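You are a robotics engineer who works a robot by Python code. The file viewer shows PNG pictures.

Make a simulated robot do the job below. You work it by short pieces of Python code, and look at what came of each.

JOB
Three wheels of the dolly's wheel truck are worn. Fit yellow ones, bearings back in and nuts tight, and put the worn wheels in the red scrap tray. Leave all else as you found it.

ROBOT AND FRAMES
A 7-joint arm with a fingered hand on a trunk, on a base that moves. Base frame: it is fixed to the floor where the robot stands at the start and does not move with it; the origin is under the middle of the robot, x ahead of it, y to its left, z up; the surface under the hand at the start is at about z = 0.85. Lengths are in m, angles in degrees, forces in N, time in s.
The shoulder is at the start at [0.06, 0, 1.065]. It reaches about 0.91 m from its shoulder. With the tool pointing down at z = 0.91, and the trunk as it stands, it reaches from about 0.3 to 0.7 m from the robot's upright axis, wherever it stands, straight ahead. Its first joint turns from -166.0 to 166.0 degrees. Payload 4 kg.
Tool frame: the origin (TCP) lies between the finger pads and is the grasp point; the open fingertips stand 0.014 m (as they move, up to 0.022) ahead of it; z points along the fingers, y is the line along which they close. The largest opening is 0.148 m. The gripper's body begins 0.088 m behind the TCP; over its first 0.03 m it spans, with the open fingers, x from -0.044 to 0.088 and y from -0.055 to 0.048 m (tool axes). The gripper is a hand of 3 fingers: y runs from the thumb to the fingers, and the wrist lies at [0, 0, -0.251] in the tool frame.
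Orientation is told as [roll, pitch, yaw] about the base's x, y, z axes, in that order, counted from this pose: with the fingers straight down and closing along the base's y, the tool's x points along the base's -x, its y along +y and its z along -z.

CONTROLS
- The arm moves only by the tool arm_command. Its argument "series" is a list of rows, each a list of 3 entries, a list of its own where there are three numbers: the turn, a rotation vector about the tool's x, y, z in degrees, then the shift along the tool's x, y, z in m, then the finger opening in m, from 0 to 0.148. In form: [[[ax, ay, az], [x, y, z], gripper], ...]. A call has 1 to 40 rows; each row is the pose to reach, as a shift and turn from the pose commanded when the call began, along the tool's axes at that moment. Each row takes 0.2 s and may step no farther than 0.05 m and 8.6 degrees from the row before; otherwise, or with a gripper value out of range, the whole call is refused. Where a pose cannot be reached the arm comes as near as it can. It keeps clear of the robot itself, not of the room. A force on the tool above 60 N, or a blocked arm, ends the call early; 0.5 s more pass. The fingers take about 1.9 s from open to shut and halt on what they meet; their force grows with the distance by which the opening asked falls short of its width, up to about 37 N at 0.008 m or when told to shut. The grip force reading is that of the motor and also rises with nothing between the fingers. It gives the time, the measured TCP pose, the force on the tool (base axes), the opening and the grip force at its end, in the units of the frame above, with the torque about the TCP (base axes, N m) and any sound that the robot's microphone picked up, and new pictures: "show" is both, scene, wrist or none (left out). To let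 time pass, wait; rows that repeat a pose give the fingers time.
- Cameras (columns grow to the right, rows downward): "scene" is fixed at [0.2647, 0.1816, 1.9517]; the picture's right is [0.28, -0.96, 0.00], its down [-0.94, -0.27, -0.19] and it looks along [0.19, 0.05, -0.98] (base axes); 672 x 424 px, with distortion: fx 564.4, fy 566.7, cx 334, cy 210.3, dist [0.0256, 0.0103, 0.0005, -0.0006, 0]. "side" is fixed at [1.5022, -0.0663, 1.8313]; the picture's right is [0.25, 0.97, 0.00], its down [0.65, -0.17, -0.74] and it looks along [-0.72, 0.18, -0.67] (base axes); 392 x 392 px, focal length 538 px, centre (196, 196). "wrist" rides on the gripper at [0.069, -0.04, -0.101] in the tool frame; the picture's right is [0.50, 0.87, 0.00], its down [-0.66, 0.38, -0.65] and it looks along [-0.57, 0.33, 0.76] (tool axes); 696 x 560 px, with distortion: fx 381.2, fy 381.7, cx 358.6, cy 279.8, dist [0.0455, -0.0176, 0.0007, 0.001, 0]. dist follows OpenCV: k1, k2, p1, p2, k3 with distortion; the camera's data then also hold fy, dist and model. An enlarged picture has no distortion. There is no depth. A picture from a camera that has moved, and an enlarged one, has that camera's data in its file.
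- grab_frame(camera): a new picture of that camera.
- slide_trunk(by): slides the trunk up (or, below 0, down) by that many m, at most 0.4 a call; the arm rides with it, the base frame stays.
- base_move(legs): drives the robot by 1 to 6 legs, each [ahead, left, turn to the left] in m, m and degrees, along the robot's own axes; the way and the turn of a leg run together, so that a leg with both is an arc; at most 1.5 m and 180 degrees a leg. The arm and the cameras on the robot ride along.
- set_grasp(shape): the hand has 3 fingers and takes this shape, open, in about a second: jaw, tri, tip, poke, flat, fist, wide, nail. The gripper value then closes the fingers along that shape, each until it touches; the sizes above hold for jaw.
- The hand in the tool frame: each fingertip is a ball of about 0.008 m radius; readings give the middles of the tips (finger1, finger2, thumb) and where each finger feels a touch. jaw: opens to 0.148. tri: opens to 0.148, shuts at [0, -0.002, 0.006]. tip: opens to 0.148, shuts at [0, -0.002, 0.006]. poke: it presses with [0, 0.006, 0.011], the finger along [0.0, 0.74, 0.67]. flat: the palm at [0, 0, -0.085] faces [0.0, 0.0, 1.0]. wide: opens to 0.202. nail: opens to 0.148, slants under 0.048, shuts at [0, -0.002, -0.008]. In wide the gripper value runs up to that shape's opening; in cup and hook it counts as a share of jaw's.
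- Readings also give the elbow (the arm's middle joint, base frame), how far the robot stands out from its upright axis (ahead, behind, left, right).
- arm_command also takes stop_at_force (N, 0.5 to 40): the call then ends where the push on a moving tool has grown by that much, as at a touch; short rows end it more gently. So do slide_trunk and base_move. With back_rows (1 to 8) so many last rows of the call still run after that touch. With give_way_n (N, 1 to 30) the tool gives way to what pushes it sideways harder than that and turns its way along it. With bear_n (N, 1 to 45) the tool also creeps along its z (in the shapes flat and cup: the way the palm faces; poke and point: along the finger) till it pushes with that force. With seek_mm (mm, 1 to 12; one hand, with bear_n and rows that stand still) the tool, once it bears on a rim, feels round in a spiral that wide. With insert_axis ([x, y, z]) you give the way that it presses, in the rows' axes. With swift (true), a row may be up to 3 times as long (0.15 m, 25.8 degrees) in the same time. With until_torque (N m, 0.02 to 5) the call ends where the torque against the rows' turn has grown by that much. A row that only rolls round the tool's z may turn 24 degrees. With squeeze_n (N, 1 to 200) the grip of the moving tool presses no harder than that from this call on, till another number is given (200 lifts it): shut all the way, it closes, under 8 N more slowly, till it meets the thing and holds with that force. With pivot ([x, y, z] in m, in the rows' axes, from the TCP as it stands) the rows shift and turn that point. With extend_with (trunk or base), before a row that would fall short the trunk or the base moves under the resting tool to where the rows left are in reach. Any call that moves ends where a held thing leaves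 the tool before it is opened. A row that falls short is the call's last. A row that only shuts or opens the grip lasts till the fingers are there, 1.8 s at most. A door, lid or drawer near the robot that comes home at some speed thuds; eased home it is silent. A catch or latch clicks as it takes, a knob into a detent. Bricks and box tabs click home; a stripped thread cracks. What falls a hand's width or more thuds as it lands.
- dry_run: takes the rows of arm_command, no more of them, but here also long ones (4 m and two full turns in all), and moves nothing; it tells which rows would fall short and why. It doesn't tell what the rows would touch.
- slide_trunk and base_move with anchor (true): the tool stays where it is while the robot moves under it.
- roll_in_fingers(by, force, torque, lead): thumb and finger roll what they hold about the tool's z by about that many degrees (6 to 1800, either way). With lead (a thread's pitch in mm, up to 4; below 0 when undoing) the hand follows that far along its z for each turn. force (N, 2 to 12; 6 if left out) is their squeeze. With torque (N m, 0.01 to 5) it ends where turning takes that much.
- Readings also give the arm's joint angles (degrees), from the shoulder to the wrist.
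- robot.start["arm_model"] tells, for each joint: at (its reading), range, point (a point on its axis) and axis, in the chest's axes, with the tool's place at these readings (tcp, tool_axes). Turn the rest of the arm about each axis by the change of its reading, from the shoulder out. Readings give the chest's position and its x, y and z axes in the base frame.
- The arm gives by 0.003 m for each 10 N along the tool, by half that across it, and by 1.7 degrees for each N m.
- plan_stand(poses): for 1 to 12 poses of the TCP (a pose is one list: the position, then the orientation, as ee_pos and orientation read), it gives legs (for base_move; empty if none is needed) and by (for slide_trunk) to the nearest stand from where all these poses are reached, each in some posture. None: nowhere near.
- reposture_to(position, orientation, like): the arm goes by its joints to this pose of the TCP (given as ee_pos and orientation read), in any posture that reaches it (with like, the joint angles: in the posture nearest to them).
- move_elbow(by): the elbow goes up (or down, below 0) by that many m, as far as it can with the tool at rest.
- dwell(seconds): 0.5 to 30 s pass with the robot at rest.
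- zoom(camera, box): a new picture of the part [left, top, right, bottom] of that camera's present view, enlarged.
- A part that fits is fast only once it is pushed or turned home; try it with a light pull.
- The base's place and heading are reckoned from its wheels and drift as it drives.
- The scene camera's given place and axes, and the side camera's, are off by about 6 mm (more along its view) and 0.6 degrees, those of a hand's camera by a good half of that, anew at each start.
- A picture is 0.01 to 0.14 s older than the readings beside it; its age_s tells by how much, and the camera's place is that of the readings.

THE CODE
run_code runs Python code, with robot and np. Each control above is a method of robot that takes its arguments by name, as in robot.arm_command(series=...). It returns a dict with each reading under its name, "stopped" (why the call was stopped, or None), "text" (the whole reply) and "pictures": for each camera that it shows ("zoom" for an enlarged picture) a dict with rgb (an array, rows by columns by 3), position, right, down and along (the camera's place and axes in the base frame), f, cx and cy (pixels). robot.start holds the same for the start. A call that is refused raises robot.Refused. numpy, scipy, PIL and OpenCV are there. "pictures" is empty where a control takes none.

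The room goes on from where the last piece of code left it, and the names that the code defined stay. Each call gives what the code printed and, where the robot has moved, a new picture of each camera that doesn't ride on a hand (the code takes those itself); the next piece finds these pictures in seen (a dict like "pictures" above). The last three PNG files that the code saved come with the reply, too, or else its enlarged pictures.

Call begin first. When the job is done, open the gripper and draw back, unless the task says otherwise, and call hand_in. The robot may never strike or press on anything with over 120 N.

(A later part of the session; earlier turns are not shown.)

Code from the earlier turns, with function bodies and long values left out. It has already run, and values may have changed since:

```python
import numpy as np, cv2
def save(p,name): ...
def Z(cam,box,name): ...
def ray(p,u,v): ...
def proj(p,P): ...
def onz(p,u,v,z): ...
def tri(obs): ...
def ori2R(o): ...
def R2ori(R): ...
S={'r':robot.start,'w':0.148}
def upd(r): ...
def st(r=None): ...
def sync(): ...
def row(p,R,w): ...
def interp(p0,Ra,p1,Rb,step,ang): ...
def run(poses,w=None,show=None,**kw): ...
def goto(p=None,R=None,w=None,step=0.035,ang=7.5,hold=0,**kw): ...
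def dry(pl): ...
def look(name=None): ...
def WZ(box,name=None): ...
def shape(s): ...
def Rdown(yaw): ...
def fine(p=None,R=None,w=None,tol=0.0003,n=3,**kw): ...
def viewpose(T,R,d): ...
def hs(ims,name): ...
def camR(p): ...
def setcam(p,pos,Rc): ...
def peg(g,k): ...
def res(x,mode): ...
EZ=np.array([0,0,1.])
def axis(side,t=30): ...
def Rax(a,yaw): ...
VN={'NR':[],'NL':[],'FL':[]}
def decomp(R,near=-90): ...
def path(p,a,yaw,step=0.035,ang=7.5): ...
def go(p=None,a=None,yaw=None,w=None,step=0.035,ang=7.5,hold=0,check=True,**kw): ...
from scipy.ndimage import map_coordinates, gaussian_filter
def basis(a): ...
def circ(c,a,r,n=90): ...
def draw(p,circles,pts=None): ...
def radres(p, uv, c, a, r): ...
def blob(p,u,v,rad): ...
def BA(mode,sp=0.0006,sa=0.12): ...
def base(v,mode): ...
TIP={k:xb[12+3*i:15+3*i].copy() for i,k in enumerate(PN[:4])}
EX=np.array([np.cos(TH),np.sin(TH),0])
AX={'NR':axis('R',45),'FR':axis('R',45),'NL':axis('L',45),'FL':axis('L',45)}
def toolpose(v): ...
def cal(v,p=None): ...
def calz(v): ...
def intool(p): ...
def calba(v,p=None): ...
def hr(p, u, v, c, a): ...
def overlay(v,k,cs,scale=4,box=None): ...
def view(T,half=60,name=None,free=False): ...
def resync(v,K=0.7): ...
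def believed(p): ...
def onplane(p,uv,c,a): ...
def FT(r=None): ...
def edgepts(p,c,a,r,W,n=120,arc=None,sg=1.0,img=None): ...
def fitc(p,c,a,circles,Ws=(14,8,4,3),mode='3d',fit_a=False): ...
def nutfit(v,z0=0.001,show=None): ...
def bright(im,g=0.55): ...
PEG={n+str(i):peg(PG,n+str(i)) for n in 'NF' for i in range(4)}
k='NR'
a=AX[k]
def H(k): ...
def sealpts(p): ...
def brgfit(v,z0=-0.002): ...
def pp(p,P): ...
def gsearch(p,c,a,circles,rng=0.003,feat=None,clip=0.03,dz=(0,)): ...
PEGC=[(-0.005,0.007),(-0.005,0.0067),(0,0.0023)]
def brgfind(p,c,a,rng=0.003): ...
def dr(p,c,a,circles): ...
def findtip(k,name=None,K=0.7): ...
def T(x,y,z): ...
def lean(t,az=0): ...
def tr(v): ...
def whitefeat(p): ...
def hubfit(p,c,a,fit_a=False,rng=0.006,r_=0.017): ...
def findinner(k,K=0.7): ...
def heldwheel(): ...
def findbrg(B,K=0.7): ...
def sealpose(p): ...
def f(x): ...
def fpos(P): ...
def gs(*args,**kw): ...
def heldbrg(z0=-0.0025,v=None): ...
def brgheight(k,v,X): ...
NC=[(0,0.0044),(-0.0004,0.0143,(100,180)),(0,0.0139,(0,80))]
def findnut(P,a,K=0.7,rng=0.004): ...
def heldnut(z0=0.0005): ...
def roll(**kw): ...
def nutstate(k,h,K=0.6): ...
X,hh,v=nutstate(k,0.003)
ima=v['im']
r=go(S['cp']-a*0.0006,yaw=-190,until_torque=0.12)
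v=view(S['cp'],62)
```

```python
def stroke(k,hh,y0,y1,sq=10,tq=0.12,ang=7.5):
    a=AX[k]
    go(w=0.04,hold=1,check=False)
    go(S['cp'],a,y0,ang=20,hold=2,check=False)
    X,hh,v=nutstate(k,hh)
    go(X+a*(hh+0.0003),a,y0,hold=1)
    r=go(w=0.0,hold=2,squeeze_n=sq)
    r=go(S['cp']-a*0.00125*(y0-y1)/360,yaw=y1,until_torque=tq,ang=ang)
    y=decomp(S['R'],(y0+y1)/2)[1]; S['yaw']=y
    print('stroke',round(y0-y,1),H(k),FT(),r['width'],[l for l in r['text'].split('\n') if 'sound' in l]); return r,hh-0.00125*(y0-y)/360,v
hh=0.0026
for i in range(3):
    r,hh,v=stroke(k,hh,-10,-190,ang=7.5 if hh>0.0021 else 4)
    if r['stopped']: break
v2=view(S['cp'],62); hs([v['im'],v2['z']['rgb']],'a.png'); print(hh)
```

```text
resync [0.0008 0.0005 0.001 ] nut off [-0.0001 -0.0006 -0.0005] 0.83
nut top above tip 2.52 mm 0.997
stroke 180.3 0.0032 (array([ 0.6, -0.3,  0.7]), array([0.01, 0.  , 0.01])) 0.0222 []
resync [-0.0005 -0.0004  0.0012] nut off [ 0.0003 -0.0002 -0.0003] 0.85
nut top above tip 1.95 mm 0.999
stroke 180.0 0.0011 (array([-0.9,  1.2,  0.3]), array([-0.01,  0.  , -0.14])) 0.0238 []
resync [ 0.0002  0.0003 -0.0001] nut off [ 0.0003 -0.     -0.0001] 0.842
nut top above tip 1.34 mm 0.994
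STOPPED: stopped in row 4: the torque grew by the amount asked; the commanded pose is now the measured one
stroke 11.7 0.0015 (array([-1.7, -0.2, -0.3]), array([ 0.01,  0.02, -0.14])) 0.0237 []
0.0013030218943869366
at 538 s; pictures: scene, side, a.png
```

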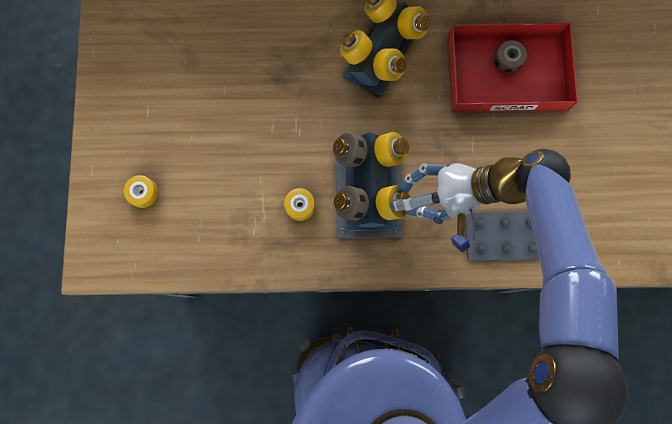

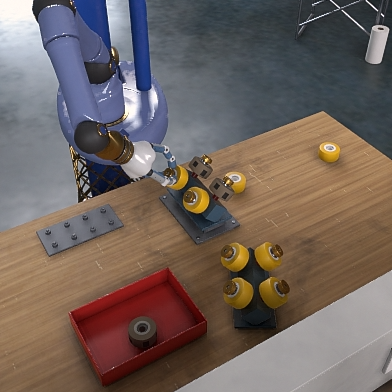

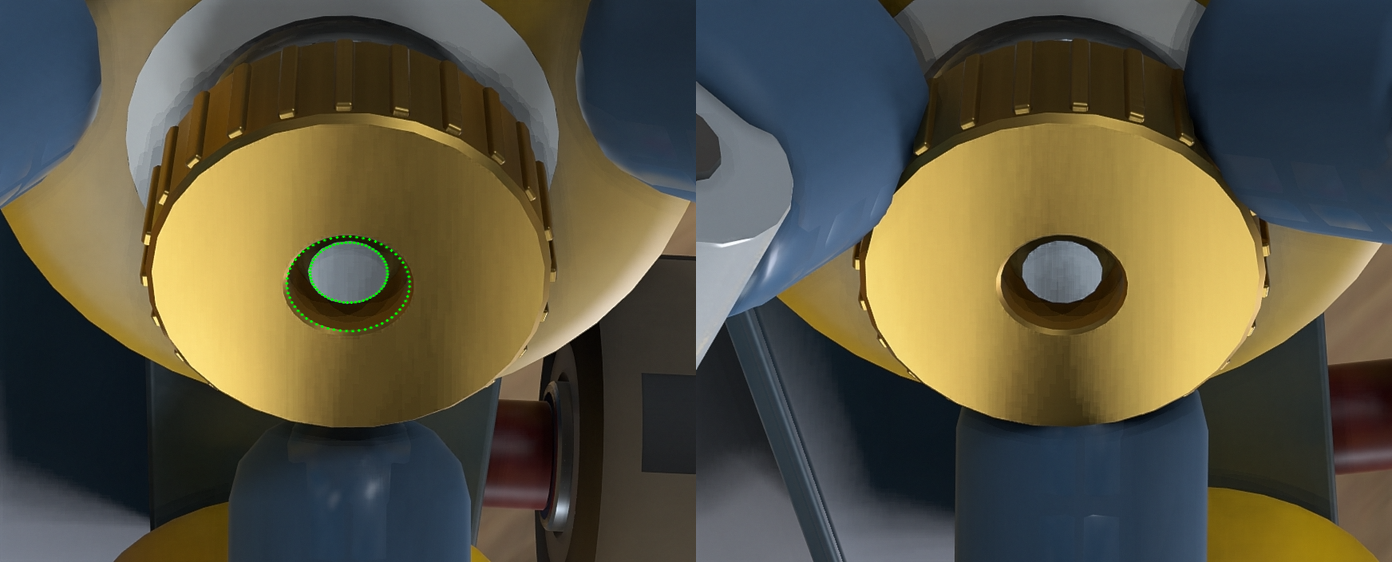

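```python
def knurl(k,v=None,h=0.0013):
    a=AX[k]; v=v or view(TIP[k],62); z=cal(v,v['z']); c,s_=gsearch(z,TIP[k]+a*h,a,NC,0.004,clip=0.1)
    e1=EX; e2=np.cross(a,e1); tc=z['position']-c; t0=np.arctan2(tc@e2,tc@e1)
    th=t0+np.radians(np.arange(-32,32,0.1)); g=z['rgb'].astype(float).sum(2); out=0
    for hh_ in np.arange(-0.006,-0.002,0.0005):
        P=c+a*hh_+0.0145*(np.outer(np.cos(th),e1)+np.outer(np.sin(th),e2)); u=pp(z,P); out=out+map_coordinates(g,[u[:,1],u[:,0]],order=1)
    # ribs' upper ends are bright spots
    P=c-a*0.0011+0.01465*(np.outer(np.cos(th),e1)+np.outer(np.sin(th),e2)); u=pp(z,P); gg=gaussian_filter(g,1.5); hp=np.abs(gg-gaussian_filter(g,5)); pr=map_coordinates(gaussian_filter(hp,2),[u[:,1],u[:,0]],order=1); pr=(pr-pr.mean())*np.hanning(len(pr))
    sp={n:np.sum(pr*np.exp(1j*n*th)) for n in range(18,30)}; n=24
    return round(float(np.degrees(np.angle(sp[n]))/n%(360/n)),1),max(sp,key=lambda q:abs(sp[q]))
r=go(w=0.0,hold=2,squeeze_n=18,check=False); print(FT(),r['grasp_force'],knurl(k))
y=S['yaw']
for i in range(10):
    y-=3; r=go(yaw=y,hold=2,check=False,ang=1.5); f,m=FT(); print(round(y),f,m,r['width'],knurl(k),[l for l in r['text'].split('\n') if 'sound' in l])
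    if r['stopped'] or m[2]<-0.28 or np.linalg.norm(f)>6: break
v2=view(S['cp'],62); hs([v2['rgb'],v2['z']['rgb']],'a.png')
```

```text
(array([ 0.3, -0.3, -0.3]), array([ 0.02,  0.  , -0.13])) 18.0 (1.4, 24)
-25 [-1.6  0.7 -0.2] [ 0.02 -0.03 -0.17] 0.0238 (13.1, 24) []
-28 [-0.3 -0.6 -0.5] [ 0.02  0.02 -0.23] 0.024 (11.2, 24) []
-31 [-0.  -0.2 -0.7] [ 0.01  0.03 -0.24] 0.024 (9.0, 24) []
-34 [ 0.4  0.3 -0.5] [ 0.02  0.01 -0.24] 0.024 (7.2, 24) []
-37 [ 0.3  1.4 -1. ] [ 0.01  0.07 -0.32] 0.0241 (6.4, 24) []
at 545 s; pictures: scene, side, a.png
```

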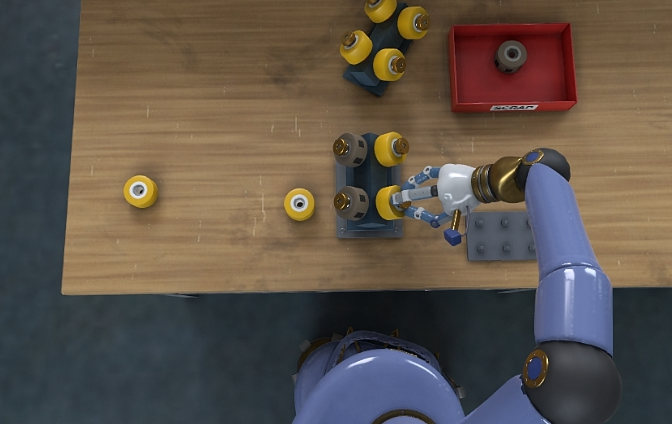

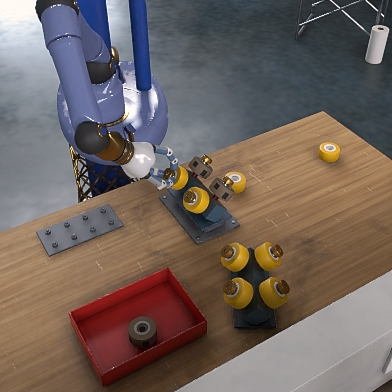

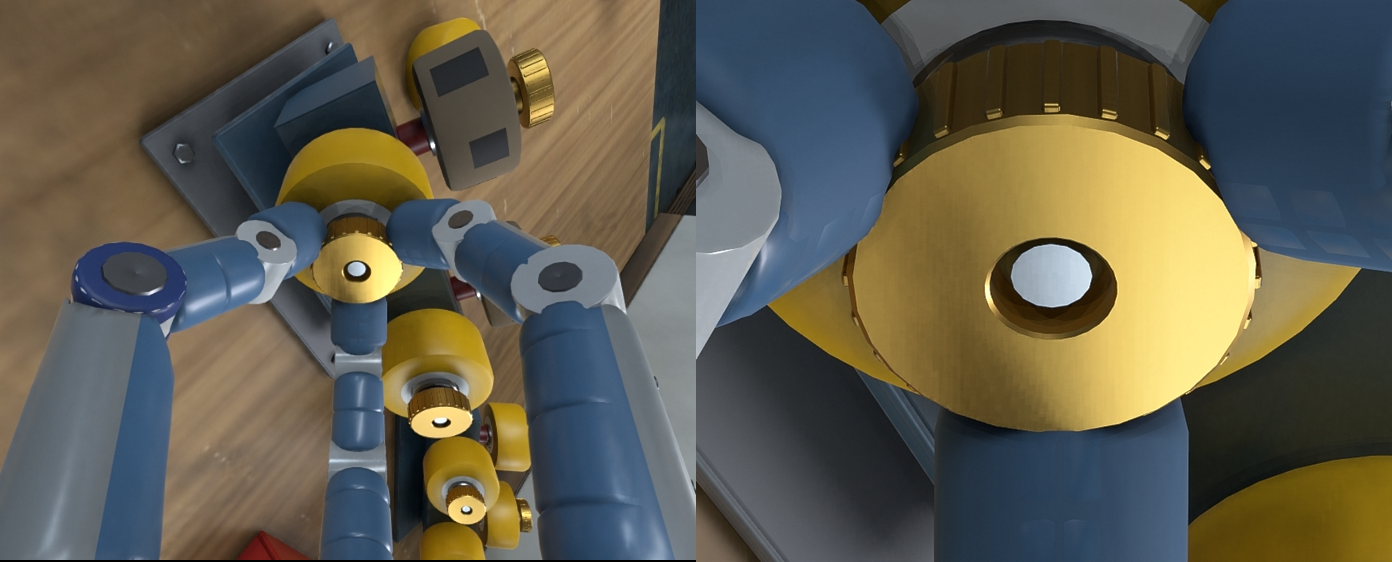

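```python
go(yaw=y+4,hold=1,check=False); go(w=0.045,hold=1,check=False)
go(S['cp']+a*0.012,hold=2,check=False)
X,hh,v=nutstate(k,0.0013); print(knurl(k,v)); ima=v['im']
print('orig knurl',[knurl('NR',vv) for vv in VN['NR']])
go(TIP[k]+a*0.08,a,-30)
r=upd(robot.move_elbow(by=0.1))
go([0.48,0.17,1.09],EZ,-20)
k='NL'; a=AX[k]
go(TIP[k]+a*0.07,a,-30)
go(TIP[k]+a*0.018,a,-60,hold=2); print(S['r']['joint angles'],S['r']['elbow'])
X,hh,v=nutstate(k,0.0013,0.8); print(knurl(k,v)); hs([ima,v['im']],'a.png')
```

```text
resync [-0.0004  0.0008 -0.0011] nut off [ 0.0008 -0.0001 -0.0003] 0.789
nut top above tip 1.27 mm 0.999
(6.7, 24)
orig knurl [(8.1, 24), (8.2, 24), (7.0, 28)]
[-50.9, 39.3, -0.5, 82.4, -35.8, 88.2, 31.5] [0.213, 0.1874, 1.3]
resync [0.0004 0.0009 0.0006] nut off [ 0.0004 -0.0002  0.0004] 0.912
nut top above tip 1.29 mm 0.999
(0.2, 23)
at 556 s; pictures: scene, side, a.png
```

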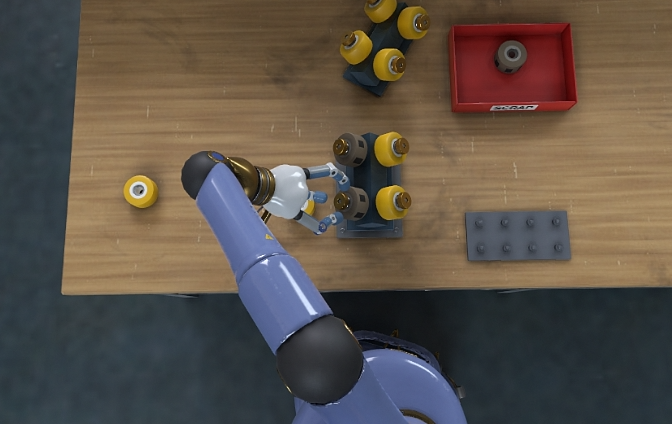

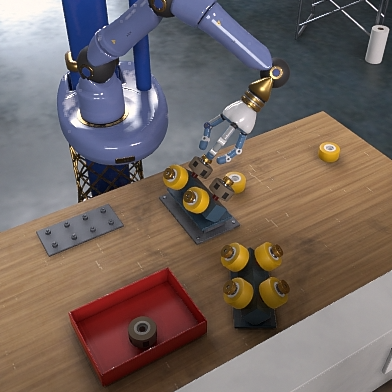

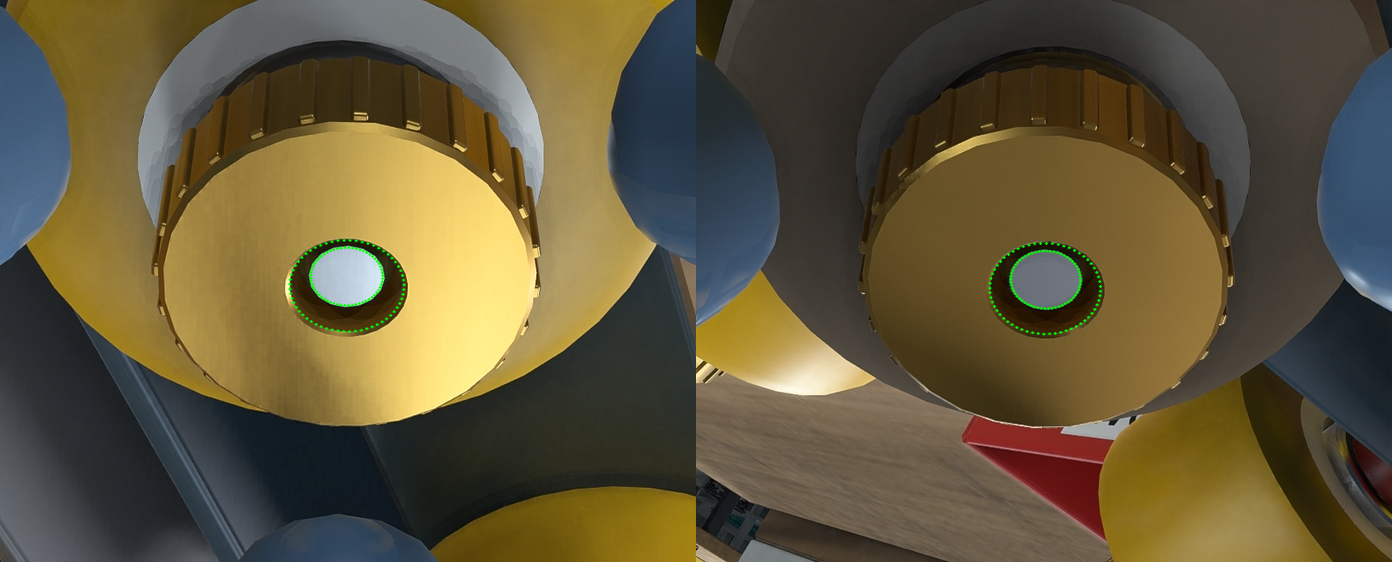

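```python
go(X+a*0.008,a,-60,w=0.04,hold=1)
go(X+a*(hh+0.0003),a,-60,hold=2,step=0.004)
r=go(w=0.0,hold=3,squeeze_n=18,check=False); print(FT(),r['grasp_force'],r.get('touch'),knurl(k))
y=-60
for i in range(14):
    y+=2; r=go(yaw=y,hold=2,check=False,ang=1); f,m=FT(); print(round(y),f,m,r['width'],knurl(k),[l for l in r['text'].split('\n') if 'sound' in l])
    if r['stopped'] or np.linalg.norm(f)>6: break
v2=view(S['cp'],62); hs([v2['rgb'],v2['z']['rgb']],'a.png')
```

```text
(array([-0.3, -0.6,  0.2]), array([ 0.01, -0.04,  0.01])) 18.2 [[0.0131, 0.0084, 0.0051], [-0.0114, 0.0074, 0.006], [0.0001, -0.0139, 0.0057]] (0.4, 24)
-58 [-1.6 -0.8  0.7] [ 0.02 -0.06  0.05] 0.0238 (0.4, 24) []
-56 [-1.4 -0.3 -0. ] [ 0.02 -0.03  0.13] 0.0244 (0.4, 24) []
-54 [-0.9 -0.7  0.2] [ 0.01 -0.04  0.16] 0.0244 (0.4, 24) []
-52 [-1.2 -0.4 -0.3] [ 0.01 -0.05  0.19] 0.0244 (0.3, 24) []
-50 [-3.9  1.4  1.2] [ 0.02 -0.01  0.15] 0.0244 (0.4, 24) []
-48 [-2.9  2.1 -0.8] [ 0.02 -0.    0.21] 0.0234 (0.4, 24) []
-46 [-2.3  1.9 -0.5] [ 0.01 -0.04  0.28] 0.0233 (0.5, 24) []
-44 [-3.2  1.2 -0. ] [ 0.02 -0.04  0.31] 0.0233 (0.5, 24) []
-42 [-3.5  0.7  0.7] [ 0.03 -0.04  0.29] 0.024 (2.1, 24) []
-40 [-3.3  1.5 -0.2] [-0.01 -0.01  0.29] 0.0239 (4.1, 24) []
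-38 [-3.4  3.9  0.6] [ 0.01 -0.    0.3 ] 0.0239 (5.9, 24) []
-36 [-3.6  2.2  0.2] [ 0.04 -0.02  0.27] 0.024 (9.5, 24) []
-34 [-5.1  3.8 -0.9] [-0.02  0.02  0.22] 0.024 (11.5, 24) []
at 572 s; pictures: scene, side, a.png
```

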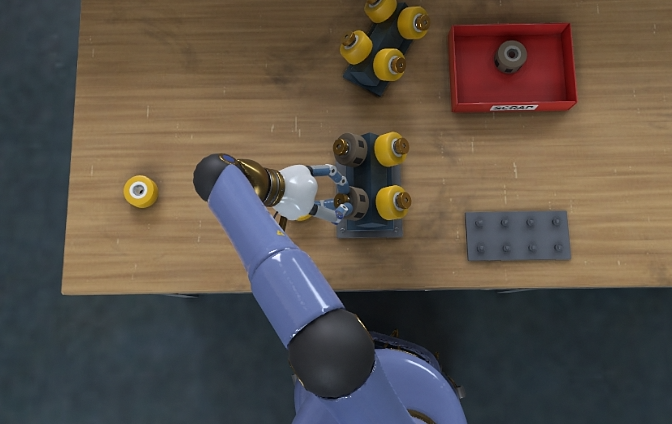

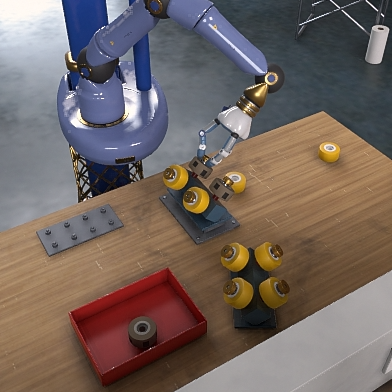

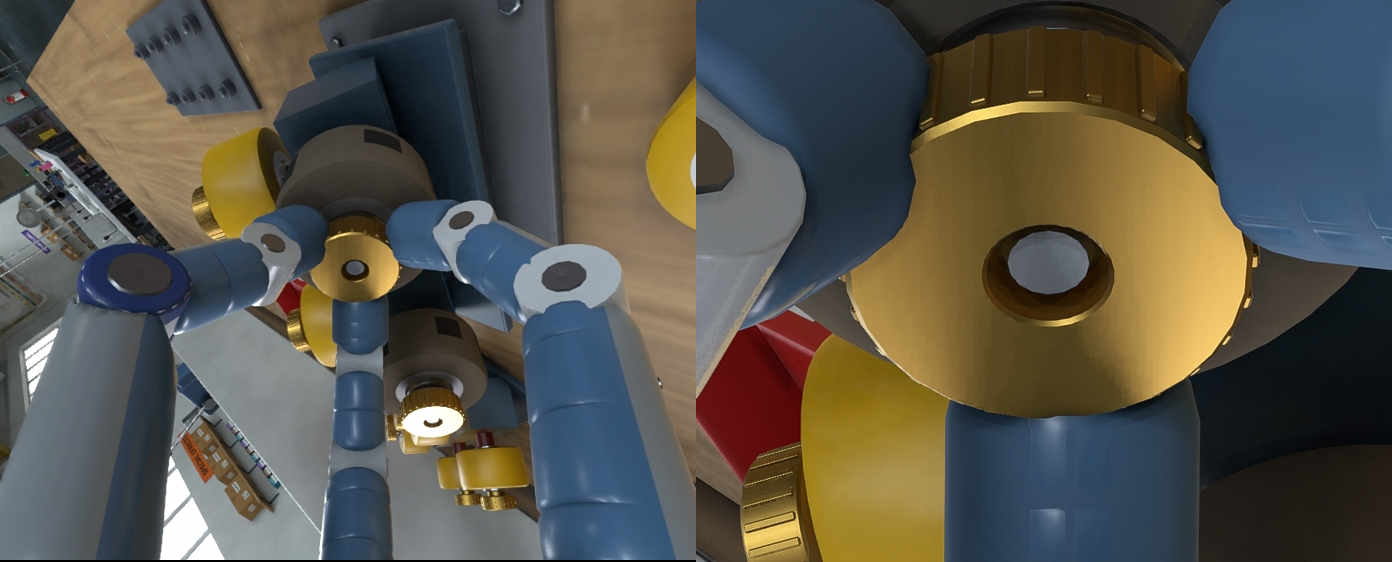

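```python
def unstroke(k,hh,y0,y1,sq=10,ang=12,measure=True):
    a=AX[k]
    go(w=0.04,hold=1,check=False)
    go(S['cp'],a,y0,ang=20,hold=2,check=False)
    if measure and hh<0.004: X,hh,v=nutstate(k,hh)
    else:
        c,v=findnut(TIP[k]+a*hh,a,0.6); X=c-a*hh
    go(X+a*(hh+0.0003),a,y0,hold=1)
    r=go(w=0.0,hold=2,squeeze_n=sq,check=False)
    r=go(S['cp']+a*0.00125*(y1-y0)/360,yaw=y1,ang=ang,hold=1,check=False)
    print('unstroke',H(k),FT(),r['width'],r['joint angles'],r['elbow'])
    if r['stopped']: raise RuntimeError('stopped')
    return r,hh+0.00125*(y1-y0)/360,v
hh=0.0013
r,hh,v=unstroke(k,hh,-40,40,sq=14,ang=4)
for i in range(4):
    r,hh,v=unstroke(k,hh,-120,60)
v2=view(S['cp'],62); hs([v['im'],v2['z']['rgb']],'a.png'); print(hh)
```

```text
resync [-0.0003 -0.0003  0.    ] nut off [ 0.0004 -0.0005  0.0006] 0.867
nut top above tip 1.38 mm 0.999
unstroke 0.0007 (array([ 0.5, -0.8,  3.3]), array([-0.03,  0.  ,  0.01])) 0.0238 [-38.1, 39.9, 16.8, 85.2, -44.8, 90.3, -62.1] [0.2439, 0.158, 1.302]
resync [ 0.0007  0.0002 -0.0004] nut off [-0.     -0.0002  0.0002] 0.88
nut top above tip 1.58 mm 0.996
unstroke 0.0017 (array([-0.8, -2.3, -0.1]), array([ 0.06, -0.06,  0.06])) 0.0249 [-36.3, 40.1, 19.8, 85.7, -46.3, 91.0, -81.2] [0.2503, 0.1557, 1.3]
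resync [ 0.001   0.0007 -0.0004] nut off [ 0.0008 -0.      0.0003] 0.856
nut top above tip 2.19 mm 0.99
unstroke 0.001 (array([-2.2, -2.1, -1.3]), array([ 0.01, -0.01, -0.  ])) 0.0249 [-36.7, 40.2, 19.2, 85.4, -45.9, 91.1, -81.0] [0.2473, 0.1555, 1.3006]
resync [-0.0005 -0.0017 -0.0003] nut off [ 0.0002  0.0002 -0.0001] 0.865
nut top above tip 2.79 mm 0.982
unstroke 0.0021 (array([-1.3, -2.3, -0. ]), array([ 0.01, -0.01, -0.03])) 0.0241 [-36.0, 40.4, 20.3, 85.2, -46.2, 91.5, -81.1] [0.2483, 0.1494, 1.2999]
resync [-0.0003  0.0003  0.0006] nut off [ 0.0006 -0.0003  0.0004] 0.795
nut top above tip 3.26 mm 0.959
unstroke 0.0029 (array([-0.3, -1.4,  2.8]), array([ 0.03, -0.04,  0.03])) 0.0237 [-36.4, 40.4, 19.7, 85.1, -46.0, 91.4, -81.6] [0.2501, 0.1554, 1.2978]
0.0038832957397021825
at 619 s; pictures: scene, side, a.png
```

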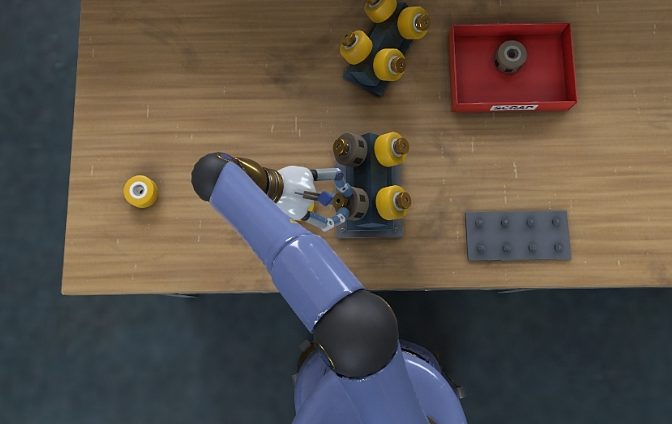

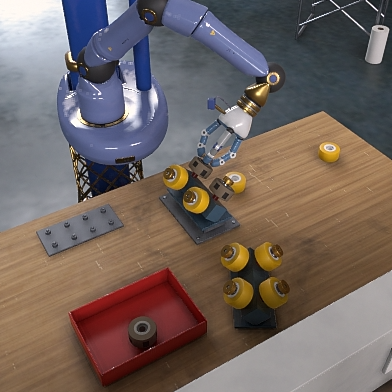

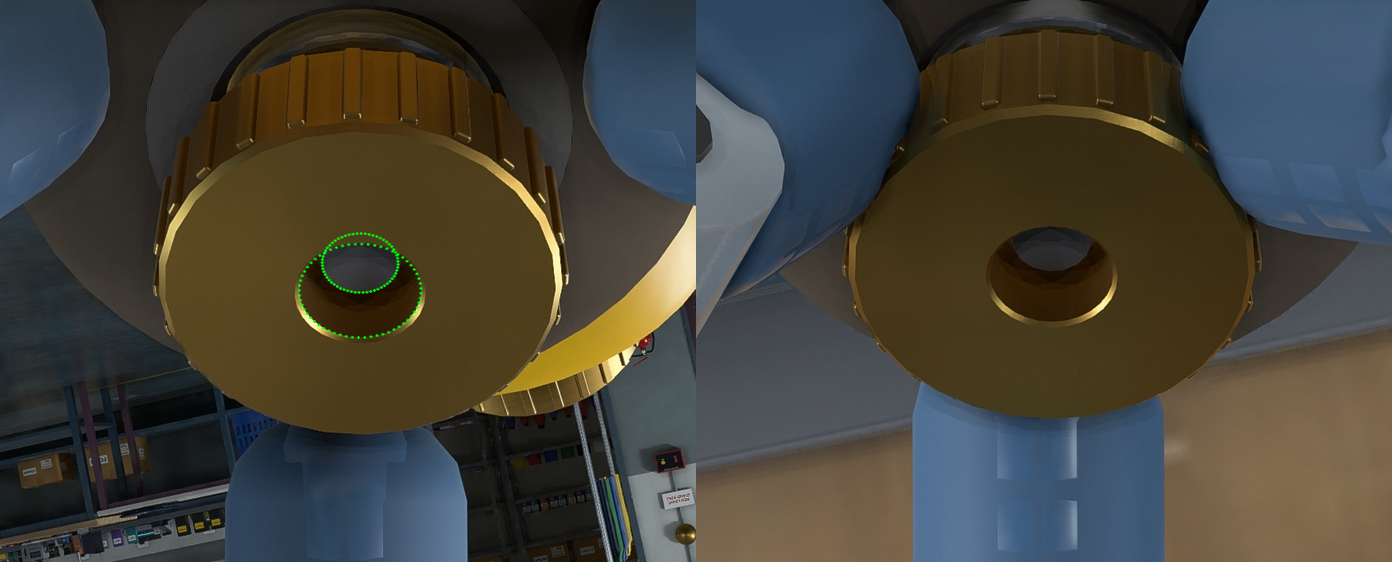

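```python
def pulltest(k):
    a=AX[k]; p0=S['cp'].copy()
    r=go(p0+a*0.004,step=0.001,hold=2,stop_at_force=2.5,check=False); f,m=FT(); print('pull',H(k),f,r['width'])
    if r['stopped'] or f[2]>2.5:
        go(p0,hold=1,check=False); return False
    return True
for i in range(5):
    r,hh,v=unstroke(k,min(hh,0.0058),-120,60,sq=8)
    if hh>0.0055 and pulltest(k): print('free'); break
cn,vh=heldnut(); hs([vh['rgb'],vh['im']],'a.png'); print(S['r'].get('touch'))
```

```text
resync [ 0.0004 -0.0007  0.0007] nut off [ 0.0001 -0.0001  0.0001] 0.837
nut top above tip 3.77 mm 0.908
unstroke 0.0039 (array([ 0.2, -3. ,  2.2]), array([0.05, 0.02, 0.01])) 0.0242 [-35.8, 40.6, 20.8, 84.8, -46.4, 92.0, -81.0] [0.2521, 0.1508, 1.3001]
resync [-0.0004  0.0013 -0.0007] nut off [ 0.0004 -0.0005  0.0005] 0.805
unstroke 0.0038 (array([-1.5,  0.4, -1.1]), array([-0.  , -0.04,  0.01])) 0.0252 [-36.1, 40.3, 20.2, 84.9, -45.8, 91.5, -81.5] [0.2473, 0.1552, 1.2995]
resync [-0.0003 -0.0019 -0.0003] nut off [ 0.0004 -0.0004  0.0005] 0.811
unstroke 0.0052 (array([ 0.3,  0.1, -0.1]), array([0.01, 0.04, 0.05])) 0.023 [-35.8, 40.4, 20.9, 84.5, -46.1, 92.2, -81.4] [0.2498, 0.151, 1.2982]
STOPPED: stopped in row 3: the force on the tool changed by as much as was asked; the commanded pose now lies on the row's line, as far along as the tool got
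pull 0.0059 [2.  0.7 1.1] 0.0234
resync [0.0004 0.0002 0.0005] nut off [ 0.0011 -0.0001  0.0004] 0.88
unstroke 0.0069 (array([-0.4, -0.4,  0.1]), array([ 0.03, -0.  ,  0.02])) 0.0254 [-36.6, 40.4, 20.1, 84.6, -46.0, 92.1, -81.3] [0.2474, 0.1549, 1.2984]
pull 0.0104 [ 1.1 -0.7  0.5] 0.0256
free
held nut [-0.4386 -0.1444  0.5   ] 0.843
[[0.0116, 0.007, 0.0055], [-0.0133, 0.0062, 0.0061], [-0.0007, -0.0131, 0.0058]]
at 660 s; pictures: scene, side, a.png
```

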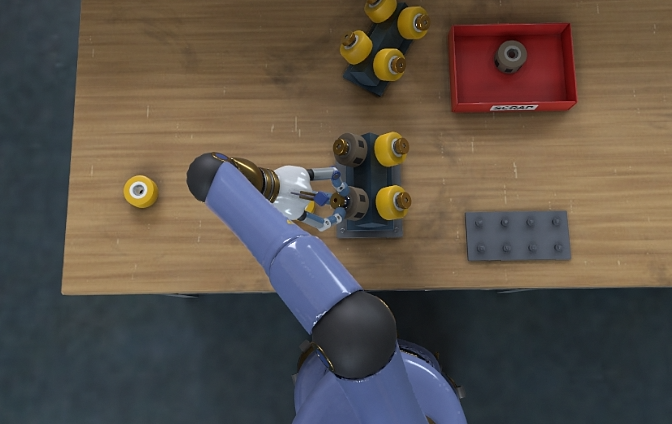

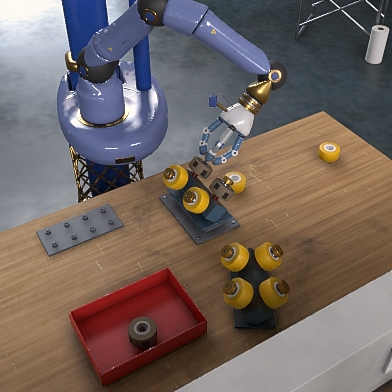

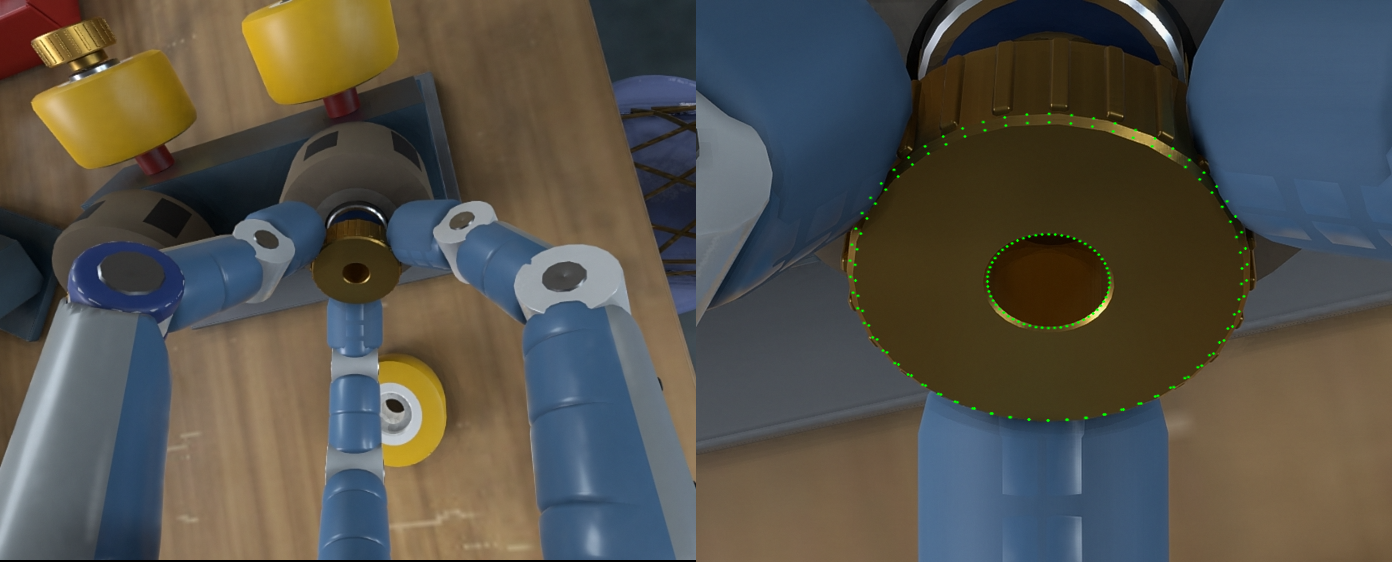

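```python
def to_plate_from_left(k,yaw0,pegn,h=0.07,slow=1.0):
    a=AX[k]; kw=dict(step=0.035*slow,ang=7.5*slow)
    gs(TIP[k]+a*0.05,a,yaw0,step=0.012)
    gs([0.47,0.22,1.055],axis('L',15),(yaw0-100)/2,**kw)
    gs([0.47,0.04,1.05],EZ,-100,**kw)
    gs(PEG[pegn]+EZ*h,EZ,-100,**kw)
def findpeg(n,K=0.7):
    v=view(PEG[n],45); e=resync(v,K); z=believed(v['z']); c,s_=gsearch(z,PEG[n],EZ,PEGC,0.004); print('resync',e[0],'peg off',c-PEG[n],s_); v['im']=dr(z,c,EZ,PEGC); return c,v
def parknut(n):
    gs(PEG[n]+EZ*0.042,EZ,-100,hold=2)
    c,v=findpeg(n); cn,vh=heldnut()
    tgt=c-S['cR']@np.array([cn[0],cn[1],0])
    gs(tgt+EZ*0.019,EZ,-100,hold=1,step=0.012)
    r=go(tgt+EZ*0.005,step=0.0012,stop_at_force=3); print('z',S['p'][2],FT())
    v2=view(S['p'],62); hs([v['im'],v2['z']['rgb']],'a.png')
gs(S['cp']+a*0.015,step=0.003)
to_plate_from_left(k,60,'N0'); parknut('N0')
```

```text
resync [-0.0004 -0.0017 -0.0009] peg off [-0.0005 -0.0008  0.    ] 0.782
held nut [0.0488 0.1205 0.5   ] 0.852
STOPPED: stopped in row 12: the force on the tool changed by as much as was asked; the commanded pose now lies on the row's line, as far along as the tool got
z 0.8778 (array([ 0. , -0.5,  0.5]), array([ 0.01, -0.  ,  0.02]))
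at 675 s; pictures: scene, side, a.png
```

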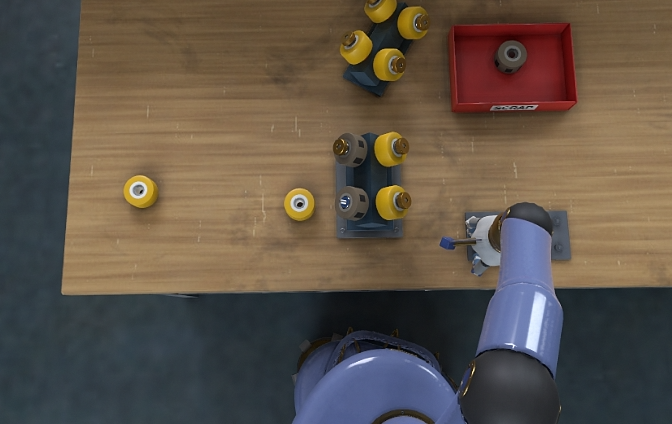

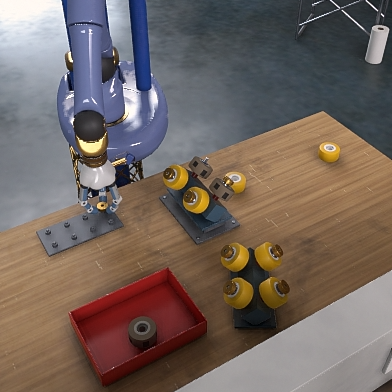

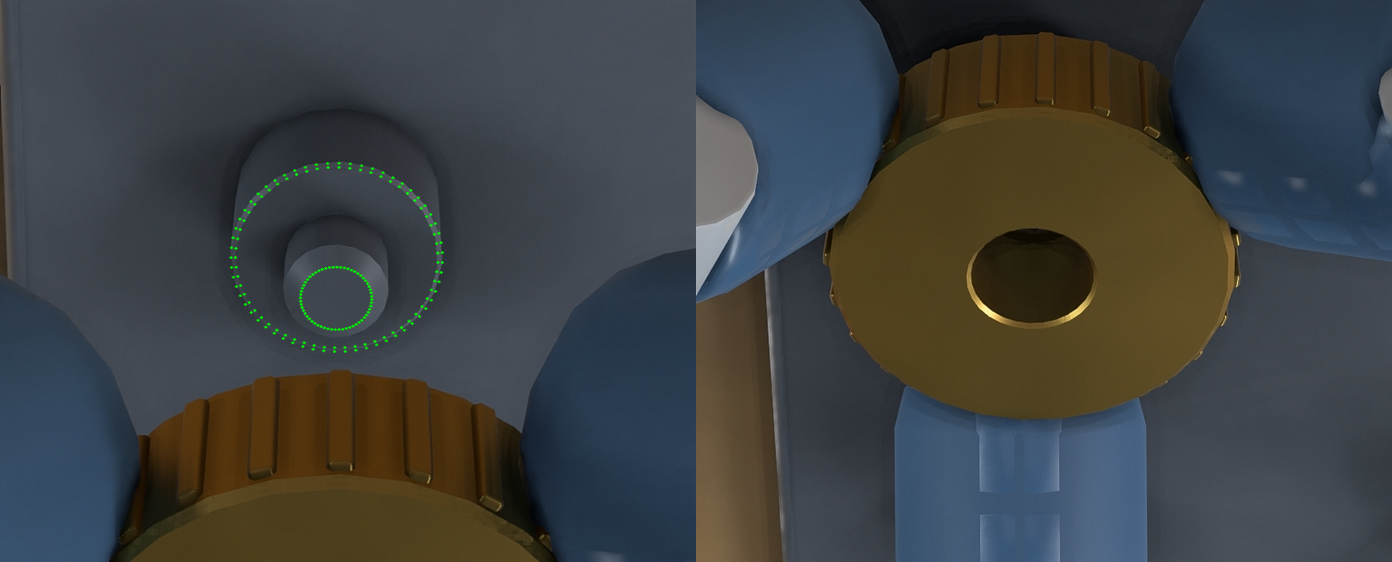

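```python
go(w=0.045,hold=1,check=False); go(S['cp']+EZ*0.03,step=0.01,check=False)
def to_left_from_plate(k,yaw1,h=0.06,slow=1.0,w=None):
    a=AX[k]; kw=dict(step=0.035*slow,ang=7.5*slow)
    gs([0.47,-0.04,0.97],EZ,-100,**kw) if S['cp'][2]<0.95 else None
    gs([0.47,0.04,1.05],EZ,-90,**kw)
    gs([0.47,0.22,1.055],axis('L',15),(yaw1-90)/2,w=w,**kw)
    gs(TIP[k]+a*h,a,yaw1,**kw)
YL=20
to_left_from_plate(k,YL)
shape('nail')
def nailgrip(k,yaw):
    a=AX[k]
    go(TIP[k]+a*0.02,a,yaw,w=0.032,hold=4,step=0.015); X,v=findtip(k)
    go(X+a*0.004,a,yaw,hold=2,step=0.008); X,v=findtip(k,K=0.5); brgheight(k,v,X)
    go(X-a*0.010,a,yaw,hold=1,step=0.005)
    r=go(hold=8,bear_n=3); print(H(k),FT(),r.get('touch'))
    r=go(w=0.0,hold=7,bear_n=3,squeeze_n=5); print(H(k),FT(),r.get('touch'),r['width'])
    return v
v=nailgrip(k,YL)
r=gs(S['cp']+a*0.007,step=0.001,hold=2,check=False); print(H(k),FT(),r.get('touch'),r['width'])
cb,vh=heldbrg(-0.002); hs([v['im'],vh['im']],'a.png')
```

```text
resync [-0.0014 -0.0007  0.0011] tip off [ 0.0002 -0.0001  0.0001] 0.688
resync [-0.0012 -0.0013  0.0005] tip off [0.0006 0.0002 0.    ] 0.654
bearing top at -12.67 mm (if coaxial) 0.573
-0.0161 (array([ 0.1,  0.2, -0.7]), array([ 0.  ,  0.02, -0.03])) [[0.017, 0.0103, -0.0004], [-0.0187, 0.0079, 0.0], [-0.0004, -0.0233, 0.0006]]
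-0.0165 (array([ 0.2, -0. , -2.6]), array([ 0.03, -0.  ,  0.03])) [[0.0111, 0.0047, -0.0015], [-0.0093, 0.0049, -0.0011], [0.0012, -0.0118, -0.001]] 0.0177
-0.0117 (array([1. , 0.5, 0.6]), array([-0.  , -0.  , -0.01])) [[0.01, 0.0039, -0.0017], [-0.0092, 0.0054, -0.0019], [0.0011, -0.0119, -0.0025]] 0.0177
held brg [-0.3336 -0.6434 -2.    ] 0.231 3d [ 1.9297 -1.7403 -5.3005] [-0.0008 -0.0094 -1.    ] 0.031031591618638135
at 696 s; pictures: scene, side, a.png
```

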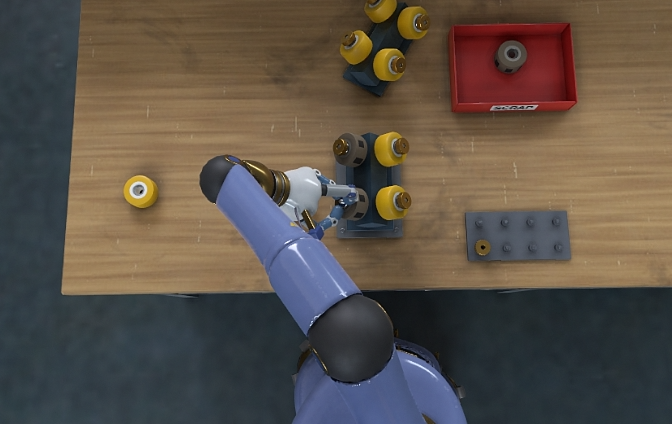

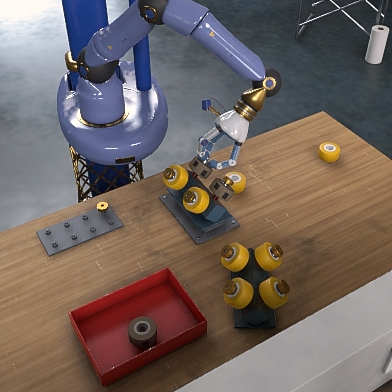

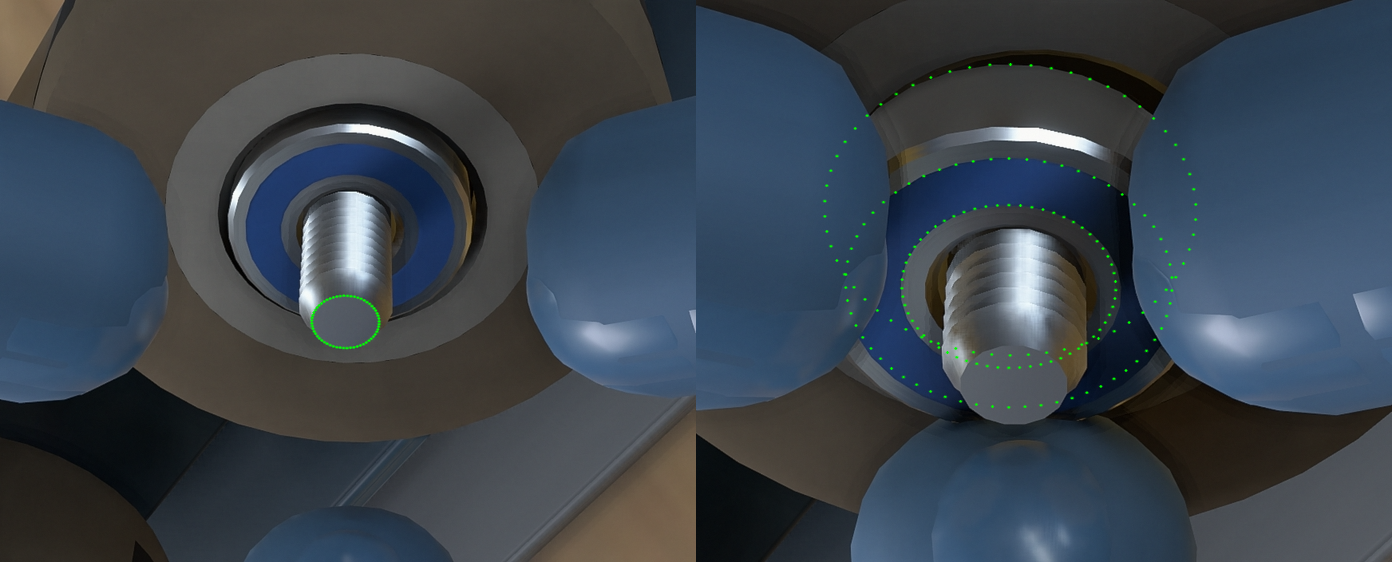

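```python
r=gs(S['cp']+a*0.022,step=0.002,hold=1,check=False); print(H(k),FT(),r.get('touch'),r['width'])
cb,vh=heldbrg(-0.003); assert r['width']>0.0155
to_plate_from_left(k,YL,'N2',slow=0.6)
def parkbrg(n):
    r=gs(PEG[n]+EZ*0.035,EZ,-100,hold=2,step=0.015); print(r.get('touch'),r['width'])
    c,v=findpeg(n); cb,vh=heldbrg(-0.003)
    tgt=c-S['cR']@np.array([cb[0],cb[1],0])
    gs(tgt+EZ*0.011,EZ,-100,hold=1,step=0.012)
    r=go(tgt-EZ*0.004,step=0.001,stop_at_force=2.5); print('z',S['p'][2],FT(),r['width'])
    v2=view(S['p'],60); hs([vh['im'],v2['z']['rgb']],'a.png')
parkbrg('N2')
```

```text
0.0121 (array([-0.9, -0.5,  0.5]), array([-0.02, -0.02,  0.  ])) [[0.0112, 0.0033, -0.0017], [-0.0096, 0.0038, -0.0024], [0.0005, -0.0118, -0.0009]] 0.0176
held brg [ 0.0806 -1.0592 -3.    ] 0.303 3d [ 1.8597 -2.1939 -4.9666] [ 0.018  -0.051  -0.9985] 0.031023164905369556
[[0.0101, 0.0031, -0.0019], [-0.0092, 0.0056, -0.0012], [0.0008, -0.0126, -0.0003]] 0.0169
resync [ 0.0038 -0.0002 -0.0016] peg off [-0.001   0.0004  0.    ] 0.749
held brg [-0.1689 -2.1118 -3.    ] 0.303 3d [ 0.9553 -2.5492 -4.6408] [-0.0285 -0.0614 -0.9977] 0.030635552114752565
STOPPED: stopped in row 15: the force on the tool changed by as much as was asked; the commanded pose now lies on the row's line, as far along as the tool got
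z 0.8679 (array([ 0.3,  0. , -1.1]), array([-0.  ,  0.03,  0.03])) 0.0173
at 715 s; pictures: scene, side, a.png
```

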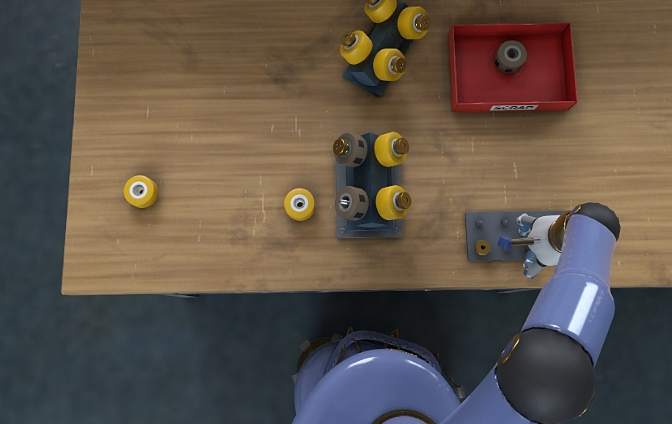

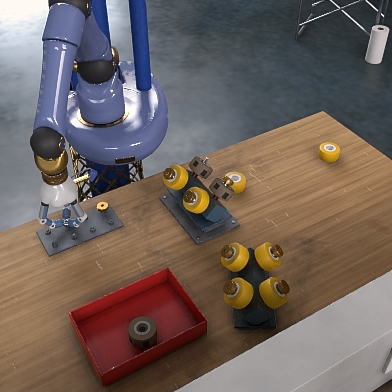

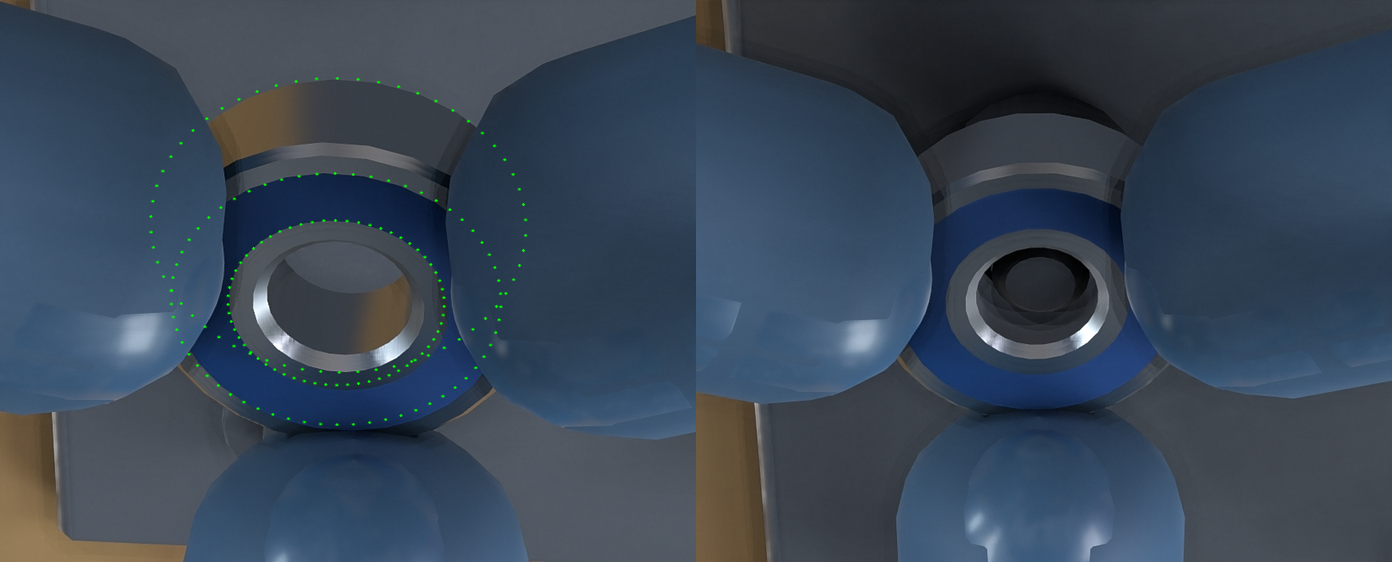

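```python
go(w=0.036,hold=1,check=False); go(S['cp']+EZ*0.035,step=0.01,hold=1,check=False)
v=view(PEG['N2'],50); resync(v); ima=v['z']['rgb']
to_left_from_plate(k,YL)
shape('tri')
def pulloff(k,yaw):
    a=AX[k]
    go(TIP[k]+a*0.02,a,yaw,w=0.078,hold=3); X,v=findtip(k)
    r=gs(X-a*0.024,a,yaw,hold=1,step=0.008,stop_at_force=5)
    r=go(w=0.0,hold=2,squeeze_n=10); print(H(k),FT(),r.get('touch'),r['width'],r['grasp_force'])
    for d in [0.008,0.02,0.03]:
        r=gs(S['cp']+a*d,step=0.003,hold=2); print(H(k),FT(),r['width'],r['grasp_force'])
    gs(TIP[k]+a*0.065,hold=2,step=0.015)
    X,v=findinner(k); return v
v=pulloff(k,YL); hs([ima,v['im']],'a.png'); save(v,'b.png')
```

```text
resync [-0.0017 -0.0007  0.0006] tip off [-0.0032 -0.0034  0.0023] 0.604
-0.0232 (array([-0.1, -0.1,  0.2]), array([ 0.03, -0.04,  0.02])) [[0.0233, 0.0154, 0.0054], [-0.0303, 0.0177, 0.0058], [-0.001, -0.0256, 0.0058]] 0.0534 10.3
-0.0154 (array([0.6, 1. , 0.6]), array([-0.01,  0.02, -0.03])) 0.0531 9.9
0.0052 (array([-0.5,  0.5,  0.8]), array([-0.02, -0.  , -0.03])) 0.0531 10.0
0.0357 (array([0.3, 0.4, 0.5]), array([ 0.  , -0.04,  0.01])) 0.0527 10.1
resync [-0.0003 -0.0001  0.002 ] inner off [ 0.0002  0.0003 -0.0002] 0.534
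at 739 s; pictures: scene, side, a.png, b.png
```

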